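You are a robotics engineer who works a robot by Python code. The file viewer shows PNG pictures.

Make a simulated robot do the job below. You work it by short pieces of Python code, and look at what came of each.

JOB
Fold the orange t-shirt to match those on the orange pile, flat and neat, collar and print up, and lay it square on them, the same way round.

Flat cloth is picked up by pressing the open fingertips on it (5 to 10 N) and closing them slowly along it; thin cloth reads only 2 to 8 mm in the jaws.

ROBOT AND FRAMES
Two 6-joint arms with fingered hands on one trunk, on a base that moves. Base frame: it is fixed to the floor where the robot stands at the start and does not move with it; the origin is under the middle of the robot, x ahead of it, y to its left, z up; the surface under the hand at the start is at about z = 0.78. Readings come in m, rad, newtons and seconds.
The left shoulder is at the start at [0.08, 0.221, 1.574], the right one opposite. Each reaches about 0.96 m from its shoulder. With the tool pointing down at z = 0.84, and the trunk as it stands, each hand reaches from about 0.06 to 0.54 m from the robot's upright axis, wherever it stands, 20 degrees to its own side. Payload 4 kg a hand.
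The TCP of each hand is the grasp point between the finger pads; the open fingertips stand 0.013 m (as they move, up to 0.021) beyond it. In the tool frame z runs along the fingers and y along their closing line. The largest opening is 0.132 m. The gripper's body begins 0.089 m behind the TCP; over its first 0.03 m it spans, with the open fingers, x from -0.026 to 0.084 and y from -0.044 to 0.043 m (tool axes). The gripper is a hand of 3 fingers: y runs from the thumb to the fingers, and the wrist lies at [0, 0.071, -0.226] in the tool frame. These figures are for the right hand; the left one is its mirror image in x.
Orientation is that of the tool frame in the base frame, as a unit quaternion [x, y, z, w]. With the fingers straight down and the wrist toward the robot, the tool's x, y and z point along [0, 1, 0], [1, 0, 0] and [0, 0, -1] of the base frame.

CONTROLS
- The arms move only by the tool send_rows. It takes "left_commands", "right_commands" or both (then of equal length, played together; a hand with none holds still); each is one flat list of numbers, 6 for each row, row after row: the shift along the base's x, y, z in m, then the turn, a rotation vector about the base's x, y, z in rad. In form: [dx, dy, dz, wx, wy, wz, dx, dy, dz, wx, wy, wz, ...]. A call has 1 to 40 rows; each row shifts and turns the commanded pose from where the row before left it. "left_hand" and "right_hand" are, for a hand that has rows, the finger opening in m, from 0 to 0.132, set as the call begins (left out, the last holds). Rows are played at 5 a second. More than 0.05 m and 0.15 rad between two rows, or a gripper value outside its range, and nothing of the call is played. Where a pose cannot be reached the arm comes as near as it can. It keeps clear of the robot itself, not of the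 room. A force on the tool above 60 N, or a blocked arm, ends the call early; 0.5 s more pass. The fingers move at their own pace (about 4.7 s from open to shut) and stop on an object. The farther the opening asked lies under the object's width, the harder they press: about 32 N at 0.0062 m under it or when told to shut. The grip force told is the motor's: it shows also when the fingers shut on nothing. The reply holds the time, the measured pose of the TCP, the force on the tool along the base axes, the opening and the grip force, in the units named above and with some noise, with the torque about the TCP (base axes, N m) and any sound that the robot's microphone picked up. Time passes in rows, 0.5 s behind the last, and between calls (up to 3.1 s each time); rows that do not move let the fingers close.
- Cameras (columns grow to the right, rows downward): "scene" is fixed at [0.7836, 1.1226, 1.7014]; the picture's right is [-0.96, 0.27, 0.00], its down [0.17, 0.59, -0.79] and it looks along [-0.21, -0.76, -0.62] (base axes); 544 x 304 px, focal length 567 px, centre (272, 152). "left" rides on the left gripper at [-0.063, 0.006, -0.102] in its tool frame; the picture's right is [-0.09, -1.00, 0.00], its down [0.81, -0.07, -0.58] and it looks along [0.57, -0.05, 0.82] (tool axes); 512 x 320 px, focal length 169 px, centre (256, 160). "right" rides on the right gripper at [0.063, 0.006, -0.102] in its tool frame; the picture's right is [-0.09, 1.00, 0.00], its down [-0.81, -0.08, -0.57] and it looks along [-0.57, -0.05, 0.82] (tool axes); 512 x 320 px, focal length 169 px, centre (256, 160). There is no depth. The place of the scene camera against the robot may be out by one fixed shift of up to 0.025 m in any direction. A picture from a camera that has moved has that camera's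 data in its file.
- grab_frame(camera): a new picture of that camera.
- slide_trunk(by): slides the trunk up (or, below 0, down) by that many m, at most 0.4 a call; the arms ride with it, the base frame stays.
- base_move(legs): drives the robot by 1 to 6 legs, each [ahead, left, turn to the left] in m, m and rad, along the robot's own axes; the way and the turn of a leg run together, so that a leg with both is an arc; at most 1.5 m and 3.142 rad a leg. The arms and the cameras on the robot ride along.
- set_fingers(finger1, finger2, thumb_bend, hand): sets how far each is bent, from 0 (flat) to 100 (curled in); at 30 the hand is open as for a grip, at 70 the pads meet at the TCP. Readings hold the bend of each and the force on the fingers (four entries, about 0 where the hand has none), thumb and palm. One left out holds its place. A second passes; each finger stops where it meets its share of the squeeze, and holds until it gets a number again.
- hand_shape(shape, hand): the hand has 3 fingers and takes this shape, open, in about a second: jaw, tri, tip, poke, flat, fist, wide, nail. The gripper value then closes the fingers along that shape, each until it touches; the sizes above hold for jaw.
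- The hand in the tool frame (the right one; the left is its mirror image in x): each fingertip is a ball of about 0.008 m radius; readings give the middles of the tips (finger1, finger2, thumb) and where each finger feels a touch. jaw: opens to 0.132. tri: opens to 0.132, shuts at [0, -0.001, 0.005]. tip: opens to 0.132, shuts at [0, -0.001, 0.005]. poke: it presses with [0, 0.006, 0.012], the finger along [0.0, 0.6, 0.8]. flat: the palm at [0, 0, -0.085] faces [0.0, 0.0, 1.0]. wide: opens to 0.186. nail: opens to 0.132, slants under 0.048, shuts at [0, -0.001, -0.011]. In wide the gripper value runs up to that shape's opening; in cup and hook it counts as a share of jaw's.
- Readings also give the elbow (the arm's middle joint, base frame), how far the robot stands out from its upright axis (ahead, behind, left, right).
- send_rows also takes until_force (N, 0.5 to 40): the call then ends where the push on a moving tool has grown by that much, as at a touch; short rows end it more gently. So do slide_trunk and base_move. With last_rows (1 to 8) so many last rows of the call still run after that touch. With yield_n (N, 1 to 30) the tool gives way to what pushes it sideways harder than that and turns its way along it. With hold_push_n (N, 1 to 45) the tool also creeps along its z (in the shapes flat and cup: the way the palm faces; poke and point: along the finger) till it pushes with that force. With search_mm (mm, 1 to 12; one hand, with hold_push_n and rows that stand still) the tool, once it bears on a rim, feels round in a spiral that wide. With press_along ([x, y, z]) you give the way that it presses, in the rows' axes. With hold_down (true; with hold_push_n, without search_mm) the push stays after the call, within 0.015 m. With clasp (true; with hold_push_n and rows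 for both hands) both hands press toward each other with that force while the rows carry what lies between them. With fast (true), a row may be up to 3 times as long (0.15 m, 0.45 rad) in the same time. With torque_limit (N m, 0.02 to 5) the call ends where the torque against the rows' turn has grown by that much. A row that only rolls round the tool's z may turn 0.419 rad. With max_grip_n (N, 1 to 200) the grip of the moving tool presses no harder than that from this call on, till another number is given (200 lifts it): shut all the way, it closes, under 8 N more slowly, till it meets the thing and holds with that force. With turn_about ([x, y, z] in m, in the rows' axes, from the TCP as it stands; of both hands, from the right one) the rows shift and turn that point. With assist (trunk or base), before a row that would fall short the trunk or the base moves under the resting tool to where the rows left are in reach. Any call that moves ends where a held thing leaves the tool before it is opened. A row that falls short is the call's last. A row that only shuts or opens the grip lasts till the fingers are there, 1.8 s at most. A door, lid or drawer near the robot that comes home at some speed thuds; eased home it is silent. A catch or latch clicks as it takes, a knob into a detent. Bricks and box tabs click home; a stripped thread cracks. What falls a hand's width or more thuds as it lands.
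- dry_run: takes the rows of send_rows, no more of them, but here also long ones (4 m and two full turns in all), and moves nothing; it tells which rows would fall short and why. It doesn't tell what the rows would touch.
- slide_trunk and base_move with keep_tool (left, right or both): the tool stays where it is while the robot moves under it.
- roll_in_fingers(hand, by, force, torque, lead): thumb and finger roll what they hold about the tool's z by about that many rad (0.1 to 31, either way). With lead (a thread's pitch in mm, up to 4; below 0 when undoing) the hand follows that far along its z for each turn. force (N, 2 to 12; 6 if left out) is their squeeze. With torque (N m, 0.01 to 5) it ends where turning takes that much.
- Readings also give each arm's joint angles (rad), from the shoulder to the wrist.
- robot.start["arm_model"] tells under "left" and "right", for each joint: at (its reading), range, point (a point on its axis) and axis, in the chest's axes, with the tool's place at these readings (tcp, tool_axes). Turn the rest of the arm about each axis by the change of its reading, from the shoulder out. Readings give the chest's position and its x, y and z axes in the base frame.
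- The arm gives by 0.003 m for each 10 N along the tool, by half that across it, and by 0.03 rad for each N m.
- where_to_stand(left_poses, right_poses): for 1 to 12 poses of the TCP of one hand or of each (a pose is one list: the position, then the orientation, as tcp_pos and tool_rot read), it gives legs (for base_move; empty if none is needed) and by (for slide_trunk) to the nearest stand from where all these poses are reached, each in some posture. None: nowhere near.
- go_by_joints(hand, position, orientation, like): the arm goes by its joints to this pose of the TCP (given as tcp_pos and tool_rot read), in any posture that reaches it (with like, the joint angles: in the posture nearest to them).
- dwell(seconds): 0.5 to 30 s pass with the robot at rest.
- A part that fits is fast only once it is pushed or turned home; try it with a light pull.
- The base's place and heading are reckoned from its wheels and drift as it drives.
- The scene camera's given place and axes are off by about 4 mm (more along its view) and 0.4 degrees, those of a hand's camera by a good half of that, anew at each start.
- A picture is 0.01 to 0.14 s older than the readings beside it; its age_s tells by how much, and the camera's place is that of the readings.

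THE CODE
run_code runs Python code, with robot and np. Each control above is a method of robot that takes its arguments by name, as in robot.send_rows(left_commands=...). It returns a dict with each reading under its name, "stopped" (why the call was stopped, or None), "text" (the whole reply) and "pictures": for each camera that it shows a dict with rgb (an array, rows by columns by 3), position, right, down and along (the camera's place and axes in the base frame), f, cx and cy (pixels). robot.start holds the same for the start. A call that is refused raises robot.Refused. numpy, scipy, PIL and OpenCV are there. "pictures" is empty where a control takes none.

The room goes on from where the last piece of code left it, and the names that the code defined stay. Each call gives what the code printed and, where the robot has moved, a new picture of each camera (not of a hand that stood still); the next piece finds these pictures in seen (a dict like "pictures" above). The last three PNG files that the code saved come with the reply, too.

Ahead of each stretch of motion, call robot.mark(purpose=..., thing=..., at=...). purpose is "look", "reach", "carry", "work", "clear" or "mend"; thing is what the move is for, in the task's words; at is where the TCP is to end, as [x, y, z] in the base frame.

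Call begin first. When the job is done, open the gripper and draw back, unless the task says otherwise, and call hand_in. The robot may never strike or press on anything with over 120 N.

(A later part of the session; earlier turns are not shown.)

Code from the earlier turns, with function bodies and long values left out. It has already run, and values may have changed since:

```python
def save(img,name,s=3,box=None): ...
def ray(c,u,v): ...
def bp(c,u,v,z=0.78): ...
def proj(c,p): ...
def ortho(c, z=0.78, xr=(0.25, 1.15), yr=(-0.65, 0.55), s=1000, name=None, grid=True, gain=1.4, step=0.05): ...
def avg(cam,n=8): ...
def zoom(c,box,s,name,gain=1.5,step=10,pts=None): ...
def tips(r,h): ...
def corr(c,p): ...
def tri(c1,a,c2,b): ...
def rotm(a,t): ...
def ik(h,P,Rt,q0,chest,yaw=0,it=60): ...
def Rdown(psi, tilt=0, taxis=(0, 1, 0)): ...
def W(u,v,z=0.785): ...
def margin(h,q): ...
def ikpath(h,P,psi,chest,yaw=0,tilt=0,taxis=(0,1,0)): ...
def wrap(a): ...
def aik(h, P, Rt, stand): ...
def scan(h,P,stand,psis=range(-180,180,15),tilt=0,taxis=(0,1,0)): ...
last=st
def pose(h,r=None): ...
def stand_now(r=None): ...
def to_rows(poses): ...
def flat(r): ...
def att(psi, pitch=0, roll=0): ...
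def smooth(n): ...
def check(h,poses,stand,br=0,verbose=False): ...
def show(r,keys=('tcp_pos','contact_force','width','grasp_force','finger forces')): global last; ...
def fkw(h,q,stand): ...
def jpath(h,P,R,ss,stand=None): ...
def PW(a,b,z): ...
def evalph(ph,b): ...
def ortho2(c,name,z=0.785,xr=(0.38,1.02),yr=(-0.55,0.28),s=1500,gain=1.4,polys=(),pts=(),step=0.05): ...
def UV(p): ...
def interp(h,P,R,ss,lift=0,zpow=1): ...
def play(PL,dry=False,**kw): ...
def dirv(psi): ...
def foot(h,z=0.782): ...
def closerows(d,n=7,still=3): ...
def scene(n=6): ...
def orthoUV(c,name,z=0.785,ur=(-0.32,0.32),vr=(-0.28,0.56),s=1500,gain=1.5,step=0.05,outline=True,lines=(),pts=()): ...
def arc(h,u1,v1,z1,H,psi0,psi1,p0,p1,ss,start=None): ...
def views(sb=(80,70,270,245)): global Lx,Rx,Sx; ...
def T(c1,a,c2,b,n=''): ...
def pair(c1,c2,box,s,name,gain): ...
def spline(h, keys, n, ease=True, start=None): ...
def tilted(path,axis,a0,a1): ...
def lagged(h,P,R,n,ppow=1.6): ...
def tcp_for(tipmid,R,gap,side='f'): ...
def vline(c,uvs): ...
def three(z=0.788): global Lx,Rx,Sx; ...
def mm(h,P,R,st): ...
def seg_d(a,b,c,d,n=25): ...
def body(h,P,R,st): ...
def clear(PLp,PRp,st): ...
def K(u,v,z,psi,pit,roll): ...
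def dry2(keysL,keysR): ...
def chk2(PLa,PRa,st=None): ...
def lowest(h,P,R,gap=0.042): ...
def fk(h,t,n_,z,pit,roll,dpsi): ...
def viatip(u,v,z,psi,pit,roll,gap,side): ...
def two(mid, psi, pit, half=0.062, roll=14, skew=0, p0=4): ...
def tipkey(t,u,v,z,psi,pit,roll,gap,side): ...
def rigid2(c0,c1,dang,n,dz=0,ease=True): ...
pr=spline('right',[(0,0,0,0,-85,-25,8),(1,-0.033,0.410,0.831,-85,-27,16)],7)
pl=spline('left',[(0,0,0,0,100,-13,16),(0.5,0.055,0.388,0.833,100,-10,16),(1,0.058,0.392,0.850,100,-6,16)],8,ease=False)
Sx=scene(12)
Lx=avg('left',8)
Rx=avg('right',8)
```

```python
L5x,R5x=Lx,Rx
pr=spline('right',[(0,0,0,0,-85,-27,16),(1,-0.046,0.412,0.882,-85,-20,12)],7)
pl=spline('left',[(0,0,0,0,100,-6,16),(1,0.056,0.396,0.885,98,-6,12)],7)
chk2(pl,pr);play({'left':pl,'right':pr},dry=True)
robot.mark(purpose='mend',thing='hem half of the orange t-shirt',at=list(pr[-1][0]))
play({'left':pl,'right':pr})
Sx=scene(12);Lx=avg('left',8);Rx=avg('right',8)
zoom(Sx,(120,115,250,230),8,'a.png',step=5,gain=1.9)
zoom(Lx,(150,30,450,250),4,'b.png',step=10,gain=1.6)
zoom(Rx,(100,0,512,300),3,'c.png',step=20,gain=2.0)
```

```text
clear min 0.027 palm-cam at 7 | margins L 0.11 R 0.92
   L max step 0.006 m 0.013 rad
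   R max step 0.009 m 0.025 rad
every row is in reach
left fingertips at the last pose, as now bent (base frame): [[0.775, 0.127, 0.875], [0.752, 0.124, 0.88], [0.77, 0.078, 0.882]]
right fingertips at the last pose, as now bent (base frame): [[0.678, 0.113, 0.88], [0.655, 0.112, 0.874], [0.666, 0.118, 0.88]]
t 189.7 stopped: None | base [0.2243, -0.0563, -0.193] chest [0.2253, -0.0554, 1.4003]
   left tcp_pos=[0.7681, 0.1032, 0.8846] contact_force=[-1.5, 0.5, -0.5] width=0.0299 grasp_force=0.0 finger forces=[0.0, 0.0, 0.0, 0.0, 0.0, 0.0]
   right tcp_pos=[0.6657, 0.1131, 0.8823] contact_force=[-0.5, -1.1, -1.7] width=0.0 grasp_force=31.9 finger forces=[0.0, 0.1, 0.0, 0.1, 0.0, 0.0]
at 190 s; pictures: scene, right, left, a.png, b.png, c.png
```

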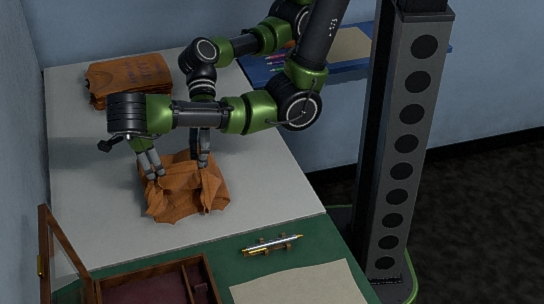

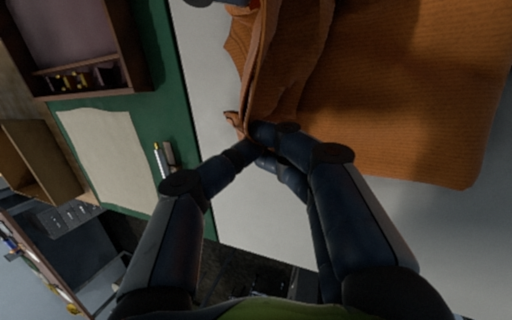

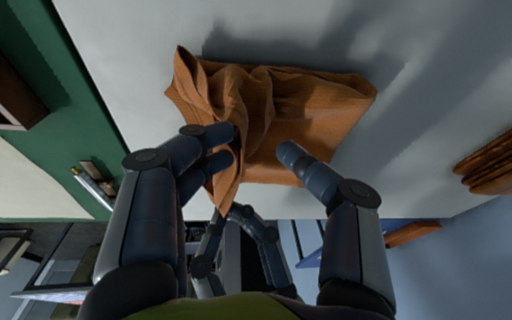

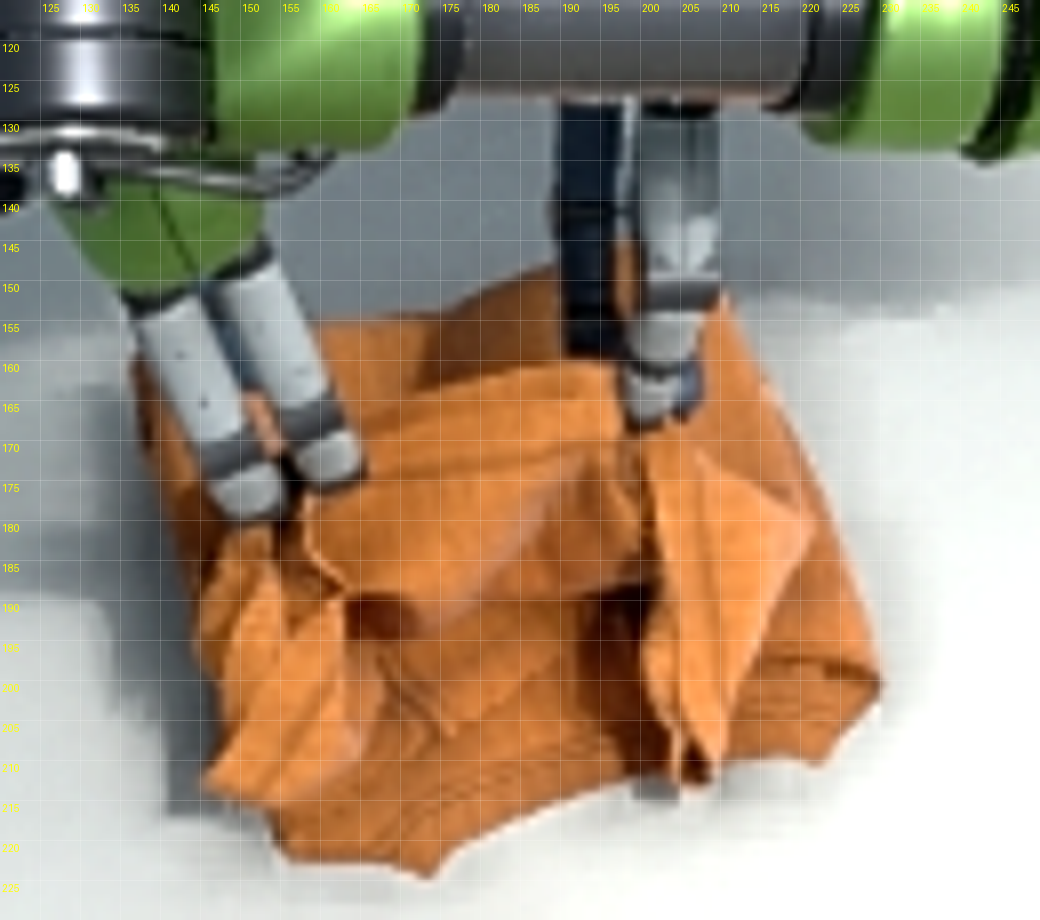

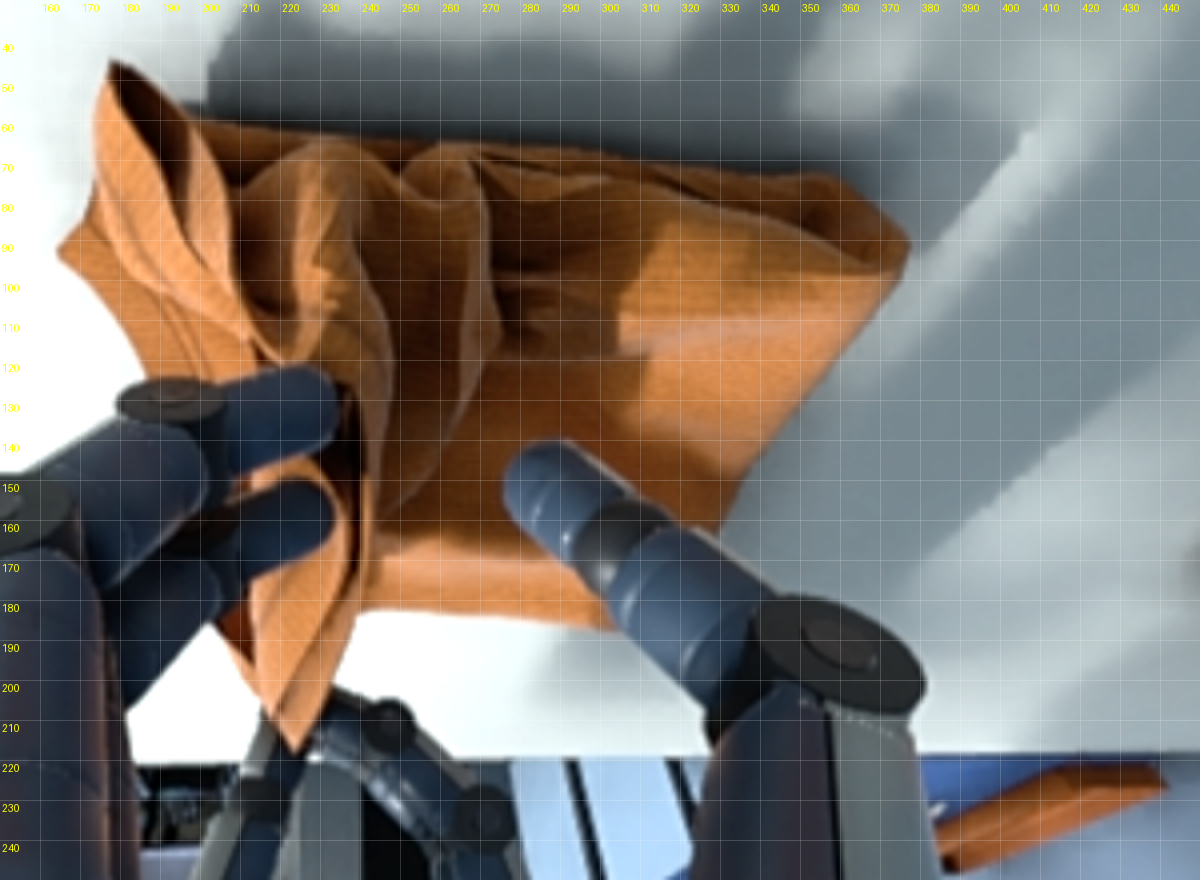

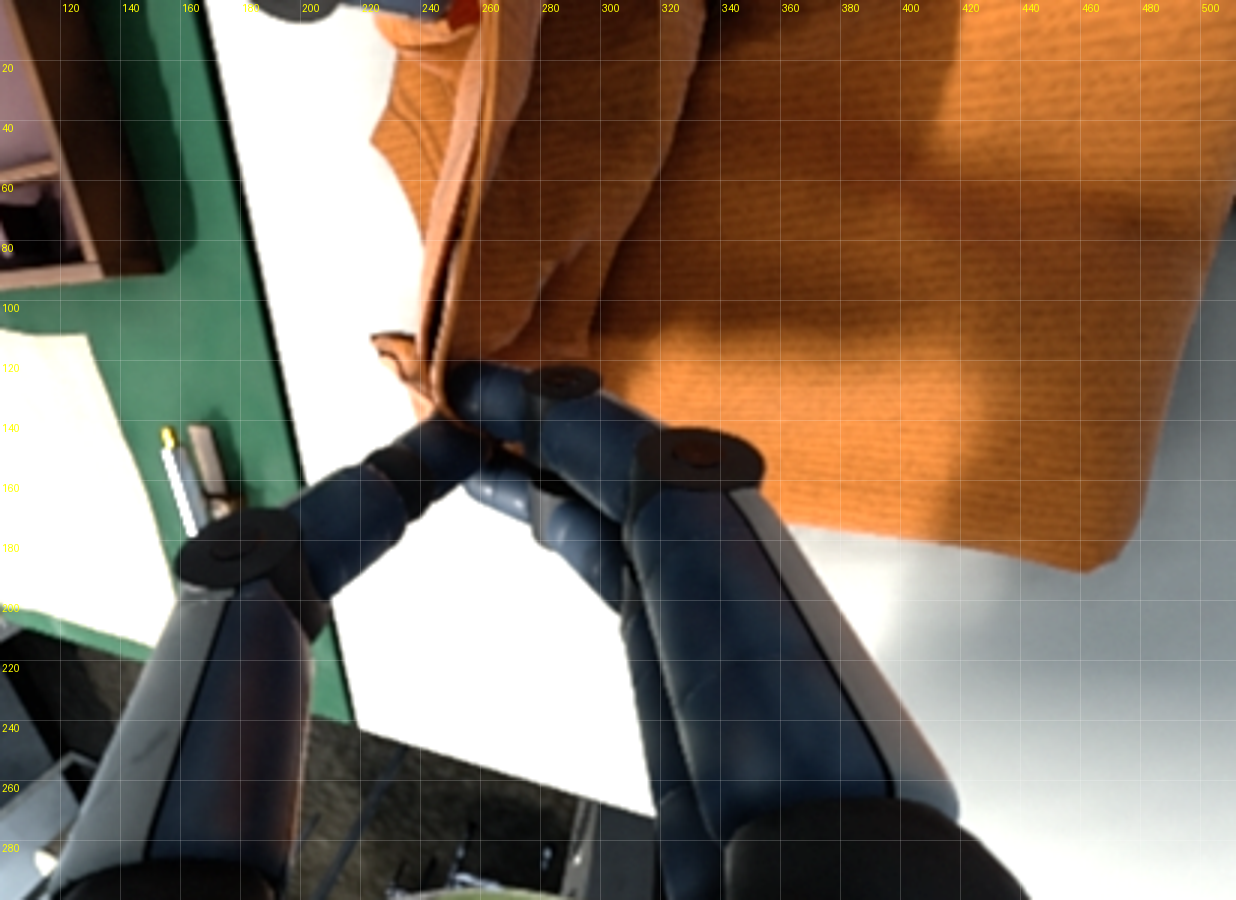

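```python
def curve_tri(c1,p,c2,poly):
    poly=np.array(poly,float);best=None
    for a,b in zip(poly[:-1],poly[1:]):
        for s in np.linspace(0,1,30):
            P,e=tri(c1,p,c2,tuple(a+(b-a)*s))
            if best is None or e<best[1]: best=(P,e,a+(b-a)*s)
    print(p,'uv',UV(best[0]),'z %.4f err %.4f'%(best[0][2],best[1]),best[2]);return best[0]
edgeS=[(150,172),(157,169),(165,167),(178,162.5),(190,160),(197,161)]
for p in [(242,130),(242,140),(242,155),(240,172)]: curve_tri(Lx,p,Sx,edgeS)
for p in [(263,5),(262,30),(257,60)]: curve_tri(Rx,p,Sx,edgeS)
T(Sx,(136,160),Lx,(377,91),'far fold corner')
T(Sx,(144,213),Lx,(178,45),'far flap tip')
print([np.r_[UV(p),p[2]] for p in tips(last,'left')])
zoom(Lx,(195,90,300,220),8,'b.png',step=10,gain=2.0)
zoom(Sx,(135,150,210,215),14,'a.png',step=5,gain=1.8)
```

```text
(242, 130) uv [0.0686 0.4068] z 0.8802 err 0.0034 [150. 172.]
(242, 140) uv [0.0641 0.407 ] z 0.8828 err 0.0001 [151.4483 171.3793]
(242, 155) uv [0.0523 0.4058] z 0.8851 err 0.0002 [156.5172 169.2069]
(240, 172) uv [0.0338 0.4055] z 0.8859 err 0.0000 [164.7241 167.069 ]
(263, 5) uv [0.0346 0.4018] z 0.8829 err 0.0002 [164.1724 167.2069]
(262, 30) uv [0.0237 0.4023] z 0.8850 err 0.0001 [169.0345 165.6034]
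(257, 60) uv [0.0101 0.4045] z 0.8890 err 0.0005 [174.8621 163.5862]
far fold corner uv [0.0883 0.2847] z 0.8287 err 0.0008
far flap tip uv [0.0966 0.4577] z 0.8127 err 0.0036
[array([0.0658, 0.4189, 0.8749]), array([0.0417, 0.4173, 0.8798]), array([0.0569, 0.3713, 0.8828])]
at 190 s; pictures: b.png, a.png
```

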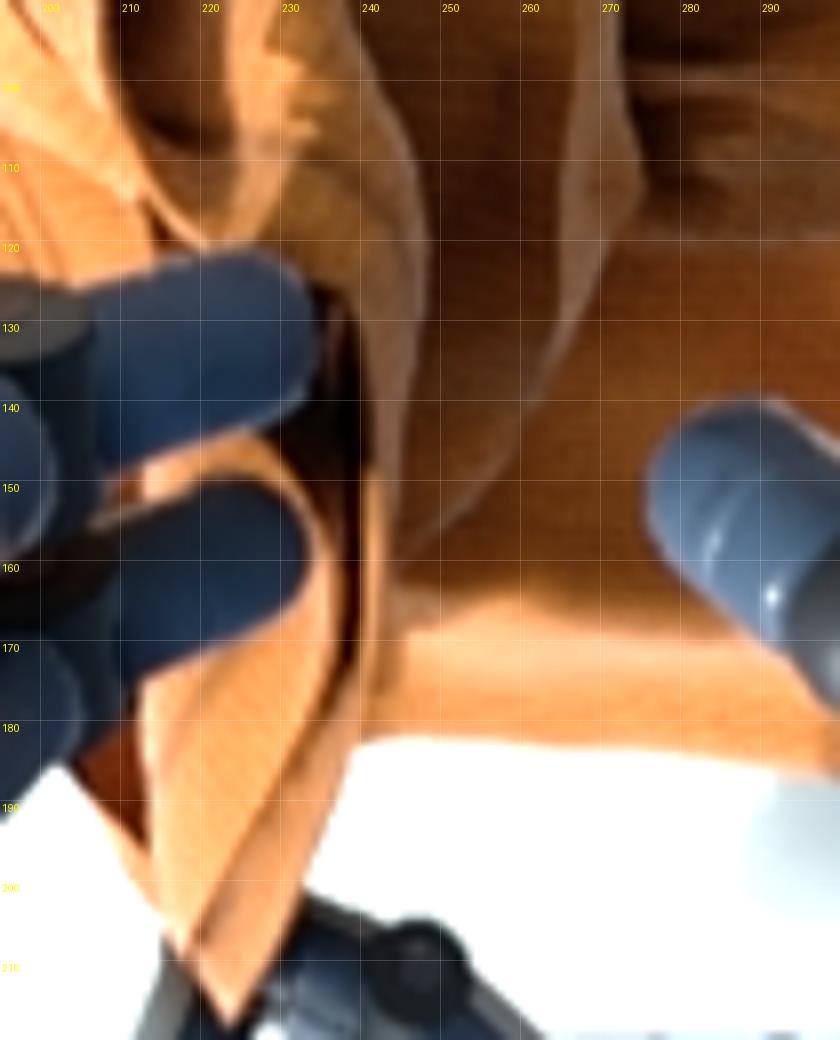

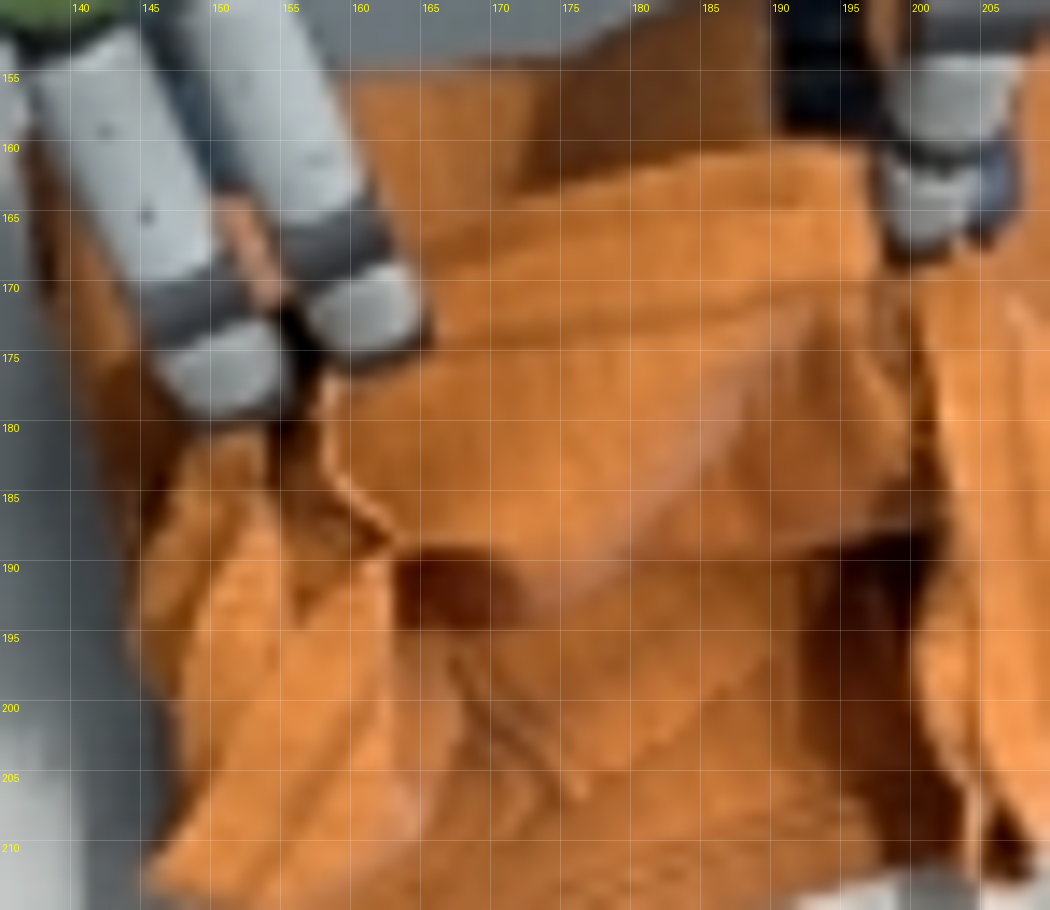

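```python
pl=spline('left',[(0,0,0,0,98,-6,12),(0.45,0.054,0.403,0.882,97,-5,11),(1,0.051,0.405,0.874,96,-4,10)],3)
chk2(pl,[pose('right')]*4);
robot.mark(purpose='mend',thing='hem of the orange t-shirt',at=list(pl[-1][0]))
play({'left':pl})
r=show(robot.send_rows(left_commands=[0]*6,left_hand=0.0))
print([np.r_[UV(p),p[2]] for p in tips(last,'left')])
Sx=scene(12);Lx=avg('left',8);Rx=avg('right',8)
zoom(Sx,(120,115,250,230),8,'a.png',step=5,gain=1.9)
zoom(Lx,(150,30,450,250),4,'b.png',step=10,gain=1.6)
zoom(Rx,(100,0,512,300),3,'c.png',step=20,gain=2.0)
```

```text
clear min 0.024 palm-cam at 3 | margins L 0.10 R 0.92
   L max step 0.006 m 0.024 rad
   R max step 0.000 m 0.000 rad
t 190.8 stopped: None | base [0.2243, -0.0563, -0.193] chest [0.2253, -0.0555, 1.4003]
   left tcp_pos=[0.7621, 0.1121, 0.8742] contact_force=[-1.5, -0.3, 0.0] width=0.0299 grasp_force=0.0 finger forces=[0.1, 0.0, 0.0, 0.0, 0.0, 0.1]
   right tcp_pos=[0.6656, 0.113, 0.8823] contact_force=[-0.5, -1.3, -1.7] width=0.0 grasp_force=31.8 finger forces=[0.1, 0.0, 0.1, 0.1, 0.0, 0.0]
t 192.9 stopped: None | base [0.2243, -0.0563, -0.193] chest [0.2253, -0.0554, 1.4003]
   left tcp_pos=[0.762, 0.1122, 0.8741] contact_force=[-1.9, 0.0, -0.1] width=0.0 grasp_force=31.9 finger forces=[0.1, 0.1, 0.0, 0.1, 0.1, 0.0]
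   right tcp_pos=[0.6657, 0.113, 0.8823] contact_force=[-0.2, -1.4, -1.8] width=0.0 grasp_force=32.5 finger forces=[0.0, 0.0, 0.0, 0.1, 0.1, 0.0]
[array([0.061 , 0.4096, 0.8653]), array([0.0375, 0.4079, 0.8701]), array([0.05  , 0.403 , 0.8703])]
at 194 s; pictures: scene, left, a.png, b.png, c.png
```

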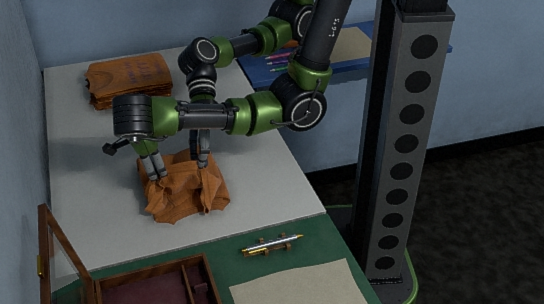

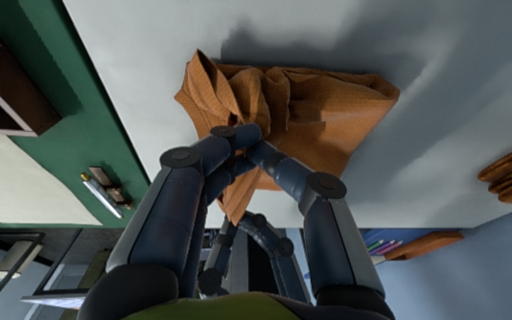

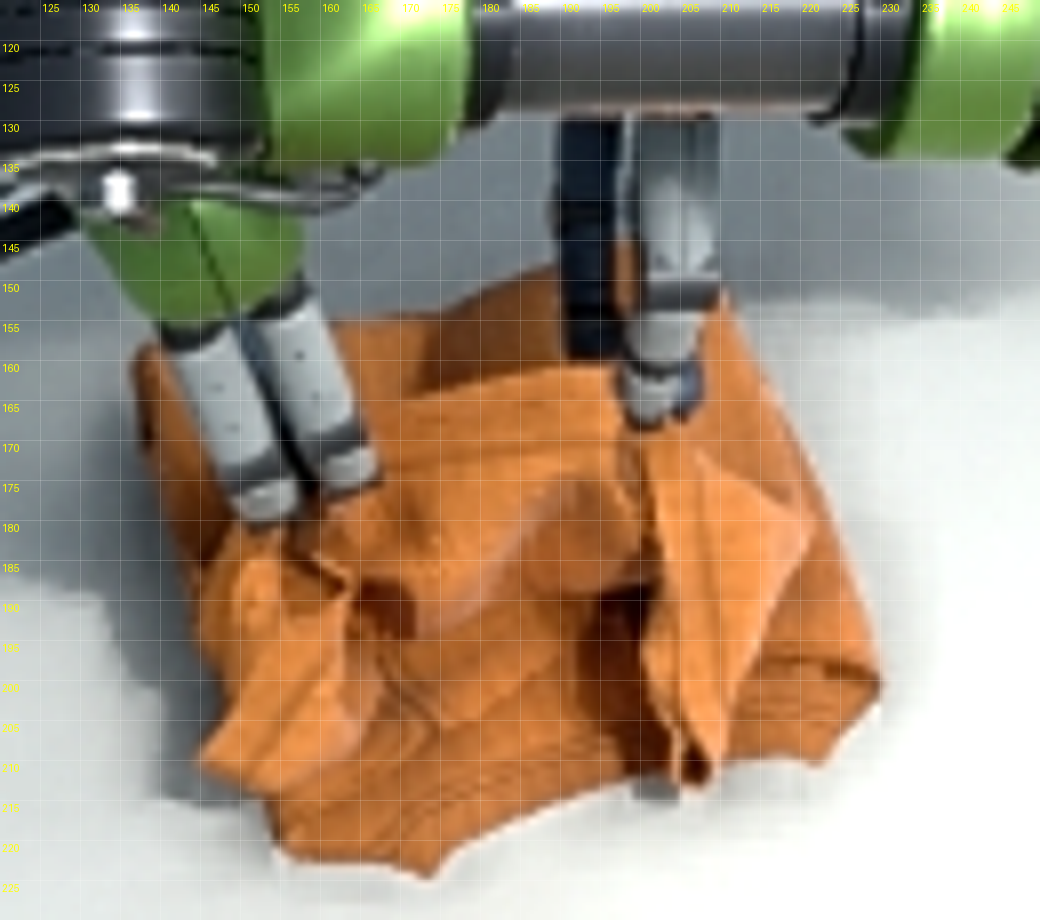

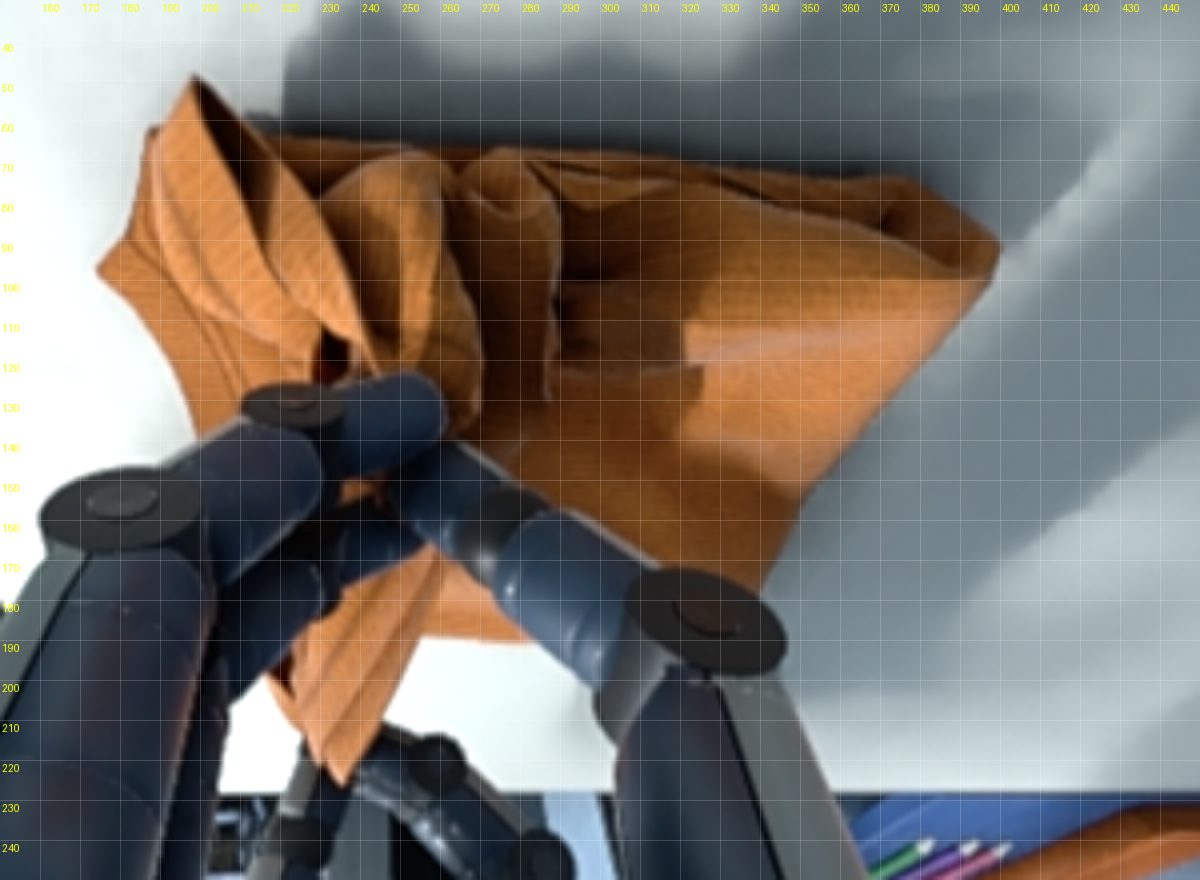

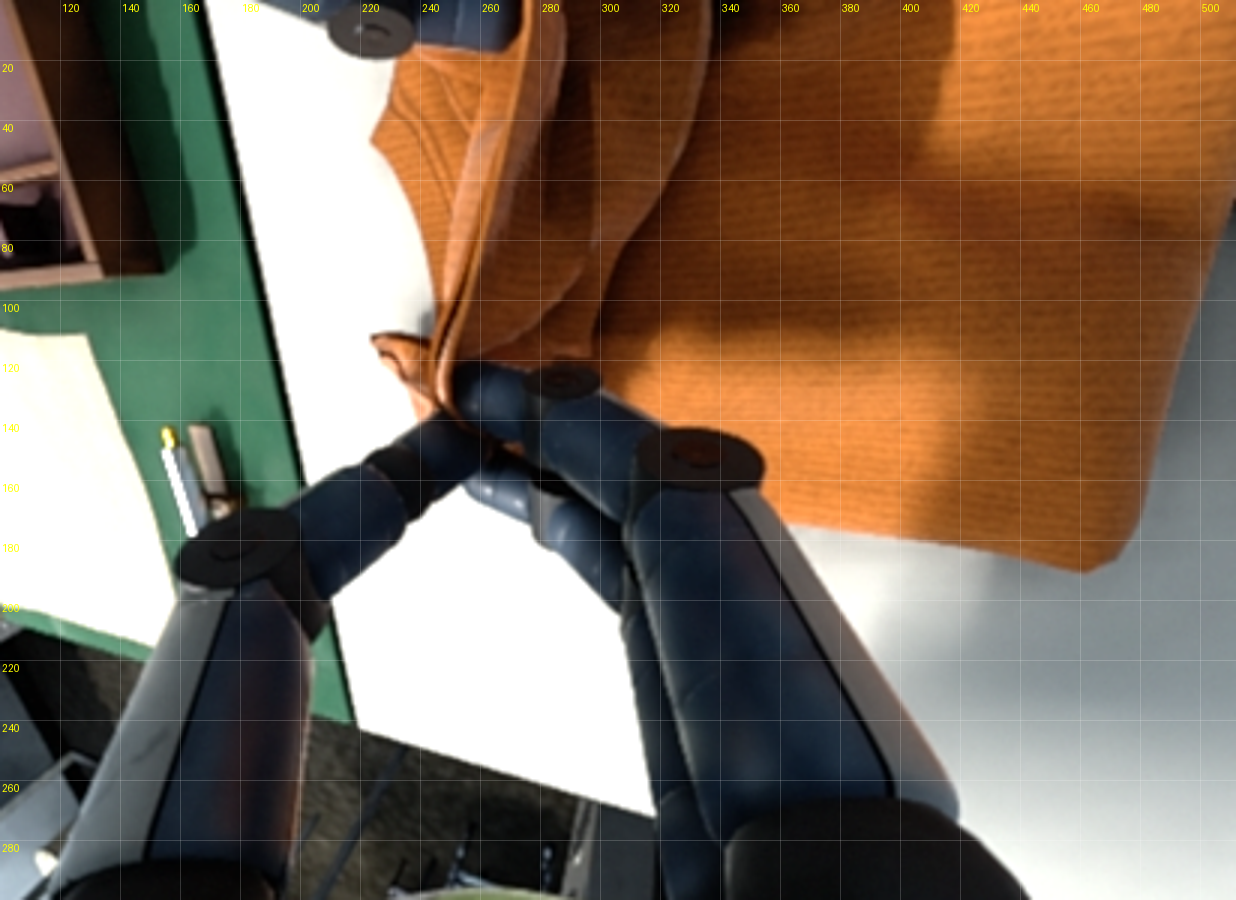

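```python
pl=spline('left',[(0,0,0,0,96,-4,10),(1,0.048,0.375,0.890,95,-6,10)],4)
pr=spline('right',[(0,0,0,0,-85,-20,12),(1,-0.049,0.377,0.895,-86,-18,12)],4)
chk2(pl,pr)
robot.mark(purpose='mend',thing='hem half of the orange t-shirt',at=list(W(0,0.235,1.012)))
play({'left':pl,'right':pr})
Sx=scene(8);zoom(Sx,(120,100,250,230),8,'a.png',step=5,gain=1.9)
Lx=avg('left',4);zoom(Lx,(150,30,450,250),4,'b.png',step=10,gain=1.6)
```

```text
clear min 0.024 palm-cam at 1 | margins L 0.11 R 0.83
   L max step 0.010 m 0.012 rad
   R max step 0.011 m 0.012 rad
t 194.8 stopped: None | base [0.2243, -0.0563, -0.193] chest [0.2252, -0.0558, 1.4003]
   left tcp_pos=[0.7609, 0.0821, 0.8903] contact_force=[-0.6, 0.9, 0.0] width=0.0 grasp_force=32.1 finger forces=[0.1, 0.0, 0.0, 0.0, 0.0, 0.0]
   right tcp_pos=[0.6637, 0.0777, 0.8946] contact_force=[0.1, -0.6, -1.3] width=0.0 grasp_force=31.4 finger forces=[0.1, 0.0, 0.0, 0.0, 0.1, 0.1]
at 195 s; pictures: scene, right, left, a.png, b.png
```

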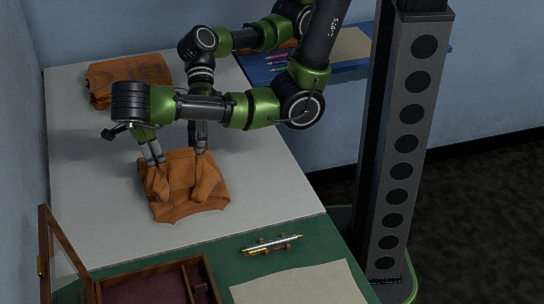

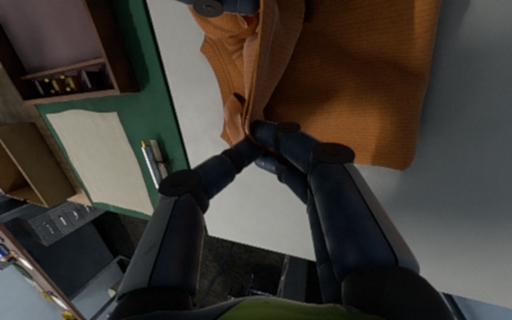

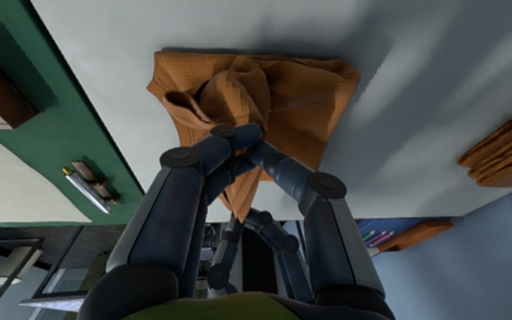

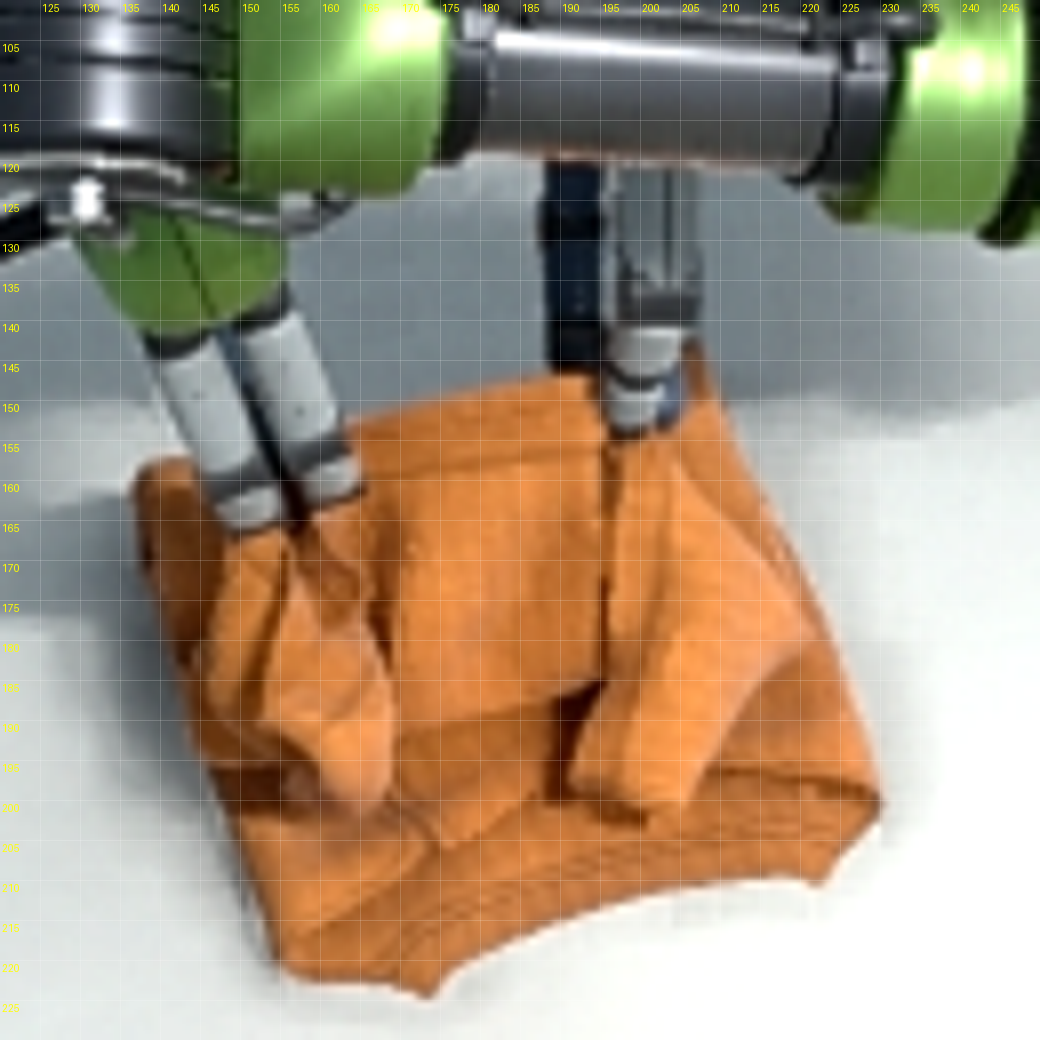

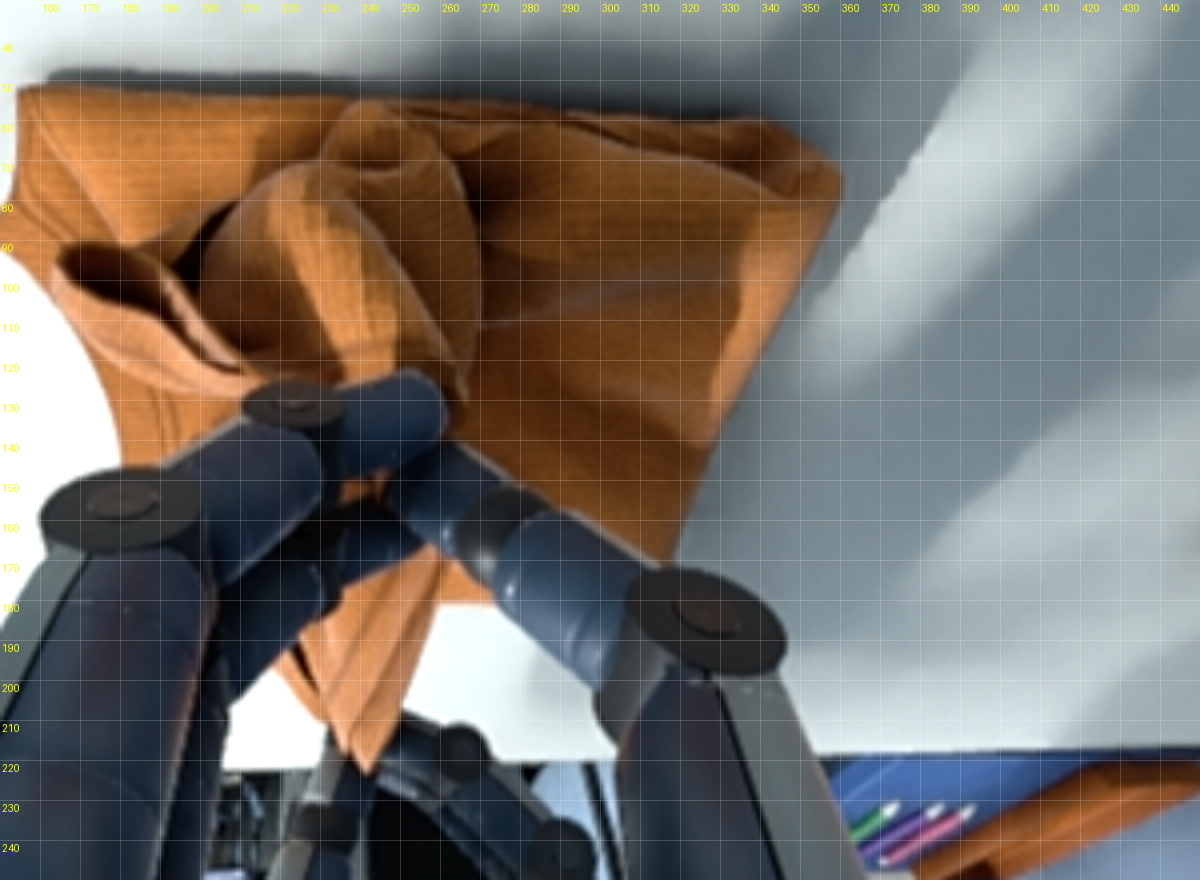

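```python
r=show(robot.slide_trunk(by=0.095))
Sx=scene(8);zoom(Sx,(110,70,260,230),7,'a.png',step=10,gain=1.9)
Lx=avg('left',4);zoom(Lx,(130,0,430,250),4,'b.png',step=10,gain=1.6)
Rx=avg('right',4);zoom(Rx,(130,0,430,250),4,'c.png',step=10,gain=2.0)
```

```text
t 197.0 stopped: None | base [0.2243, -0.0563, -0.193] chest [0.2249, -0.0556, 1.4949]
   left tcp_pos=[0.7606, 0.0822, 0.9843] contact_force=[-1.2, 0.6, -0.3] width=0.0 grasp_force=31.8 finger forces=[0.0, 0.0, 0.0, 0.0, 0.0, 0.0]
   right tcp_pos=[0.6636, 0.078, 0.9894] contact_force=[-0.2, -0.9, -1.4] width=0.0 grasp_force=31.7 finger forces=[0.0, 0.0, 0.0, 0.0, 0.0, 0.1]
at 198 s; pictures: scene, right, left, a.png, b.png, c.png
```

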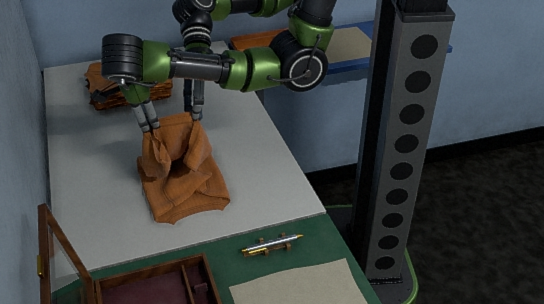

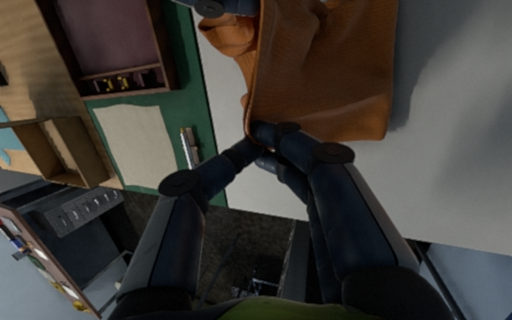

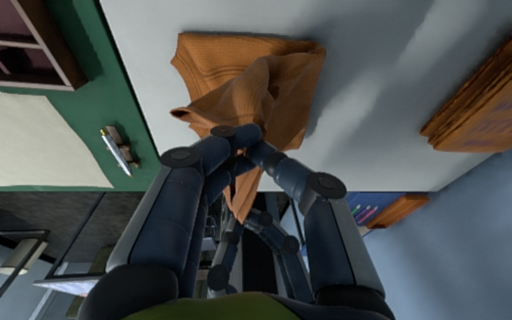

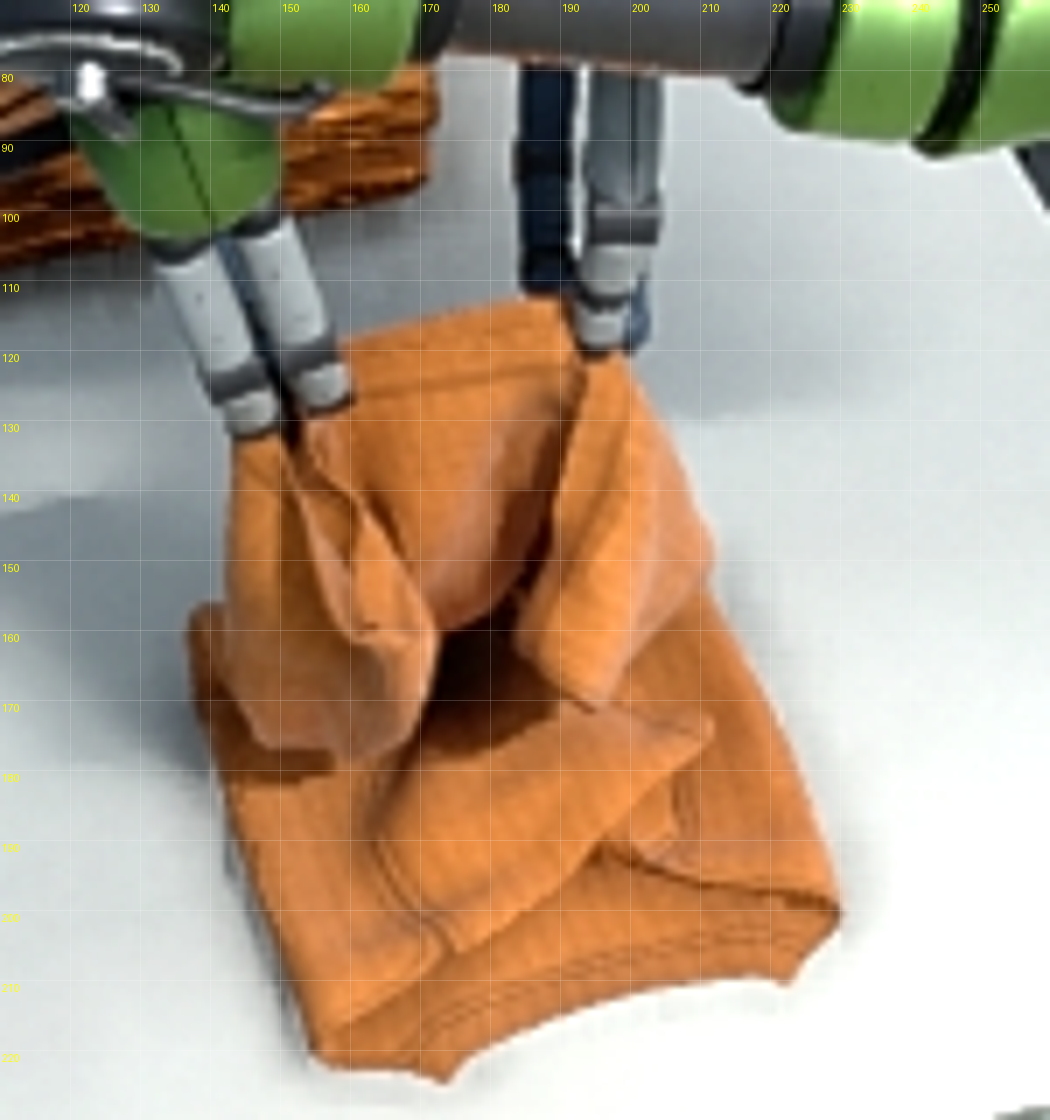

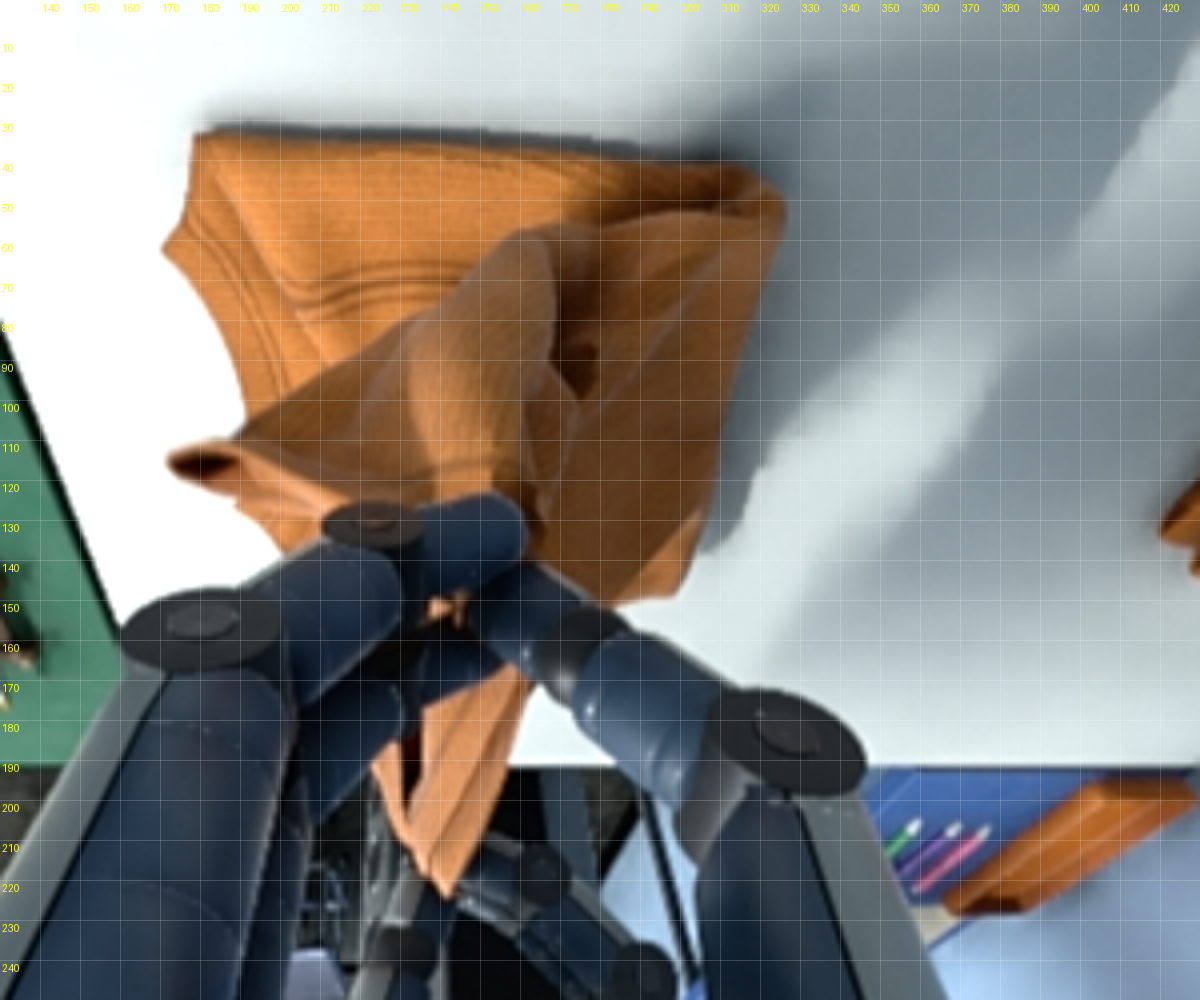

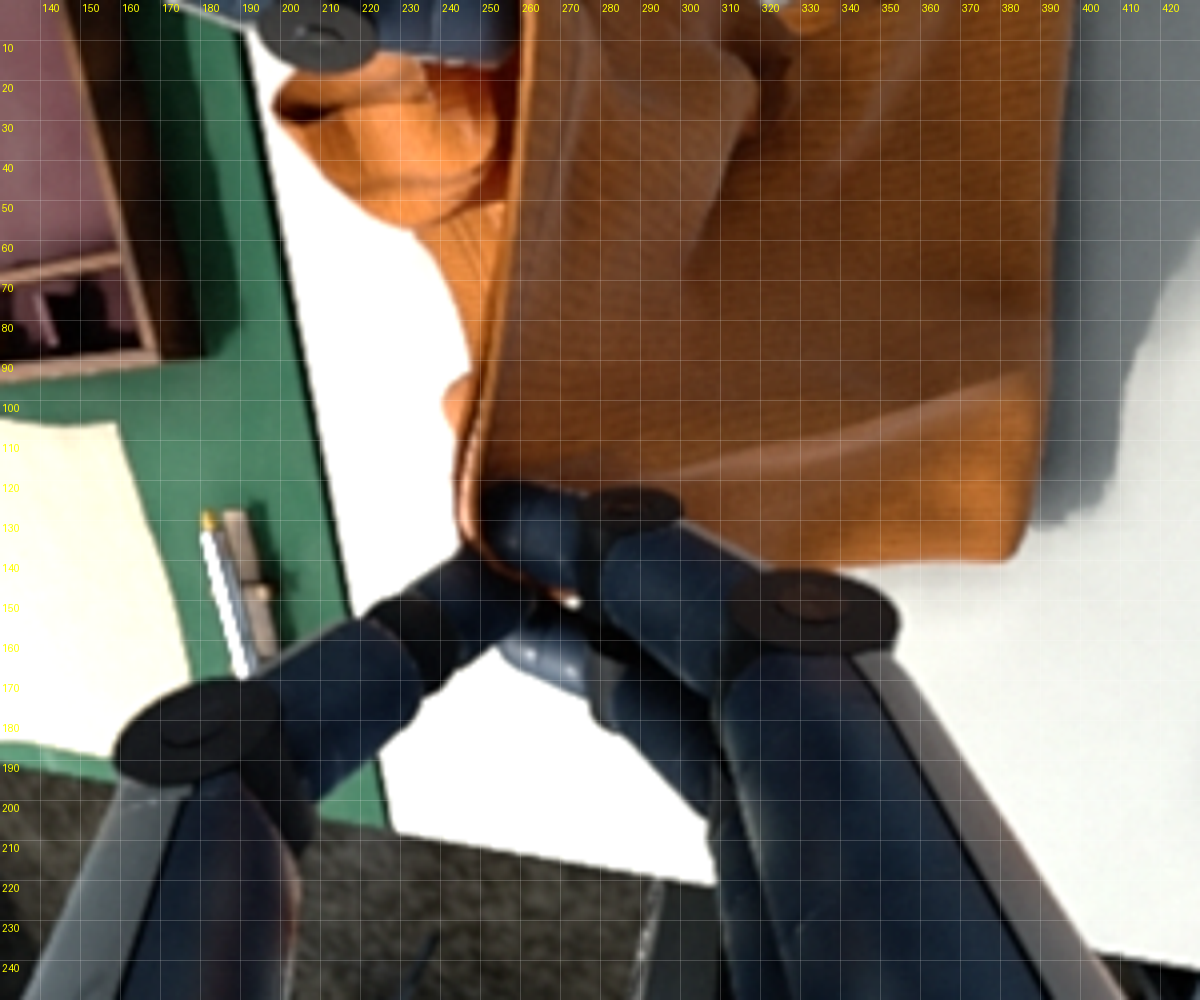

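```python
pl=spline('left',[(0,0,0,0,95,-6,10),(0.5,0.048,0.305,1.012,95,-2,9),(1,0.048,0.228,1.022,95,0,8)],9)
pr=spline('right',[(0,0,0,0,-86,-18,12),(0.5,-0.049,0.306,1.015,-86,-18,12),(1,-0.049,0.229,1.022,-86,-18,12)],9)
chk2(pl,pr);play({'left':pl,'right':pr},dry=True)
play({'left':pl,'right':pr})
Sx=scene(8);zoom(Sx,(110,50,260,230),6,'a.png',step=10,gain=1.9)
Lx=avg('left',4);zoom(Lx,(100,0,400,250),4,'b.png',step=10,gain=1.6)
Rx=avg('right',4);zoom(Rx,(100,0,400,250),4,'c.png',step=10,gain=2.0)
```

```text
clear min 0.018 palm-cam at 9 | margins L 0.12 R 0.50
   L max step 0.021 m 0.018 rad
   R max step 0.021 m 0.003 rad
every row is in reach
left fingertips at the last pose, as now bent (base frame): [[0.781, -0.059, 1.015], [0.757, -0.062, 1.018], [0.77, -0.067, 1.019]]
right fingertips at the last pose, as now bent (base frame): [[0.686, -0.07, 1.02], [0.663, -0.071, 1.015], [0.674, -0.065, 1.021]]
t 200.8 stopped: None | base [0.2243, -0.0563, -0.193] chest [0.2255, -0.0567, 1.4948]
   left tcp_pos=[0.7702, -0.0646, 1.0227] contact_force=[-0.9, 0.5, -0.6] width=0.0 grasp_force=32.2 finger forces=[0.0, 0.0, 0.0, 0.0, 0.0, 0.1]
   right tcp_pos=[0.6733, -0.07, 1.023] contact_force=[-0.3, -1.3, -1.2] width=0.0 grasp_force=32.1 finger forces=[0.1, 0.0, 0.1, 0.0, 0.0, 0.0]
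at 201 s; pictures: scene, right, left, a.png, b.png, c.png
```

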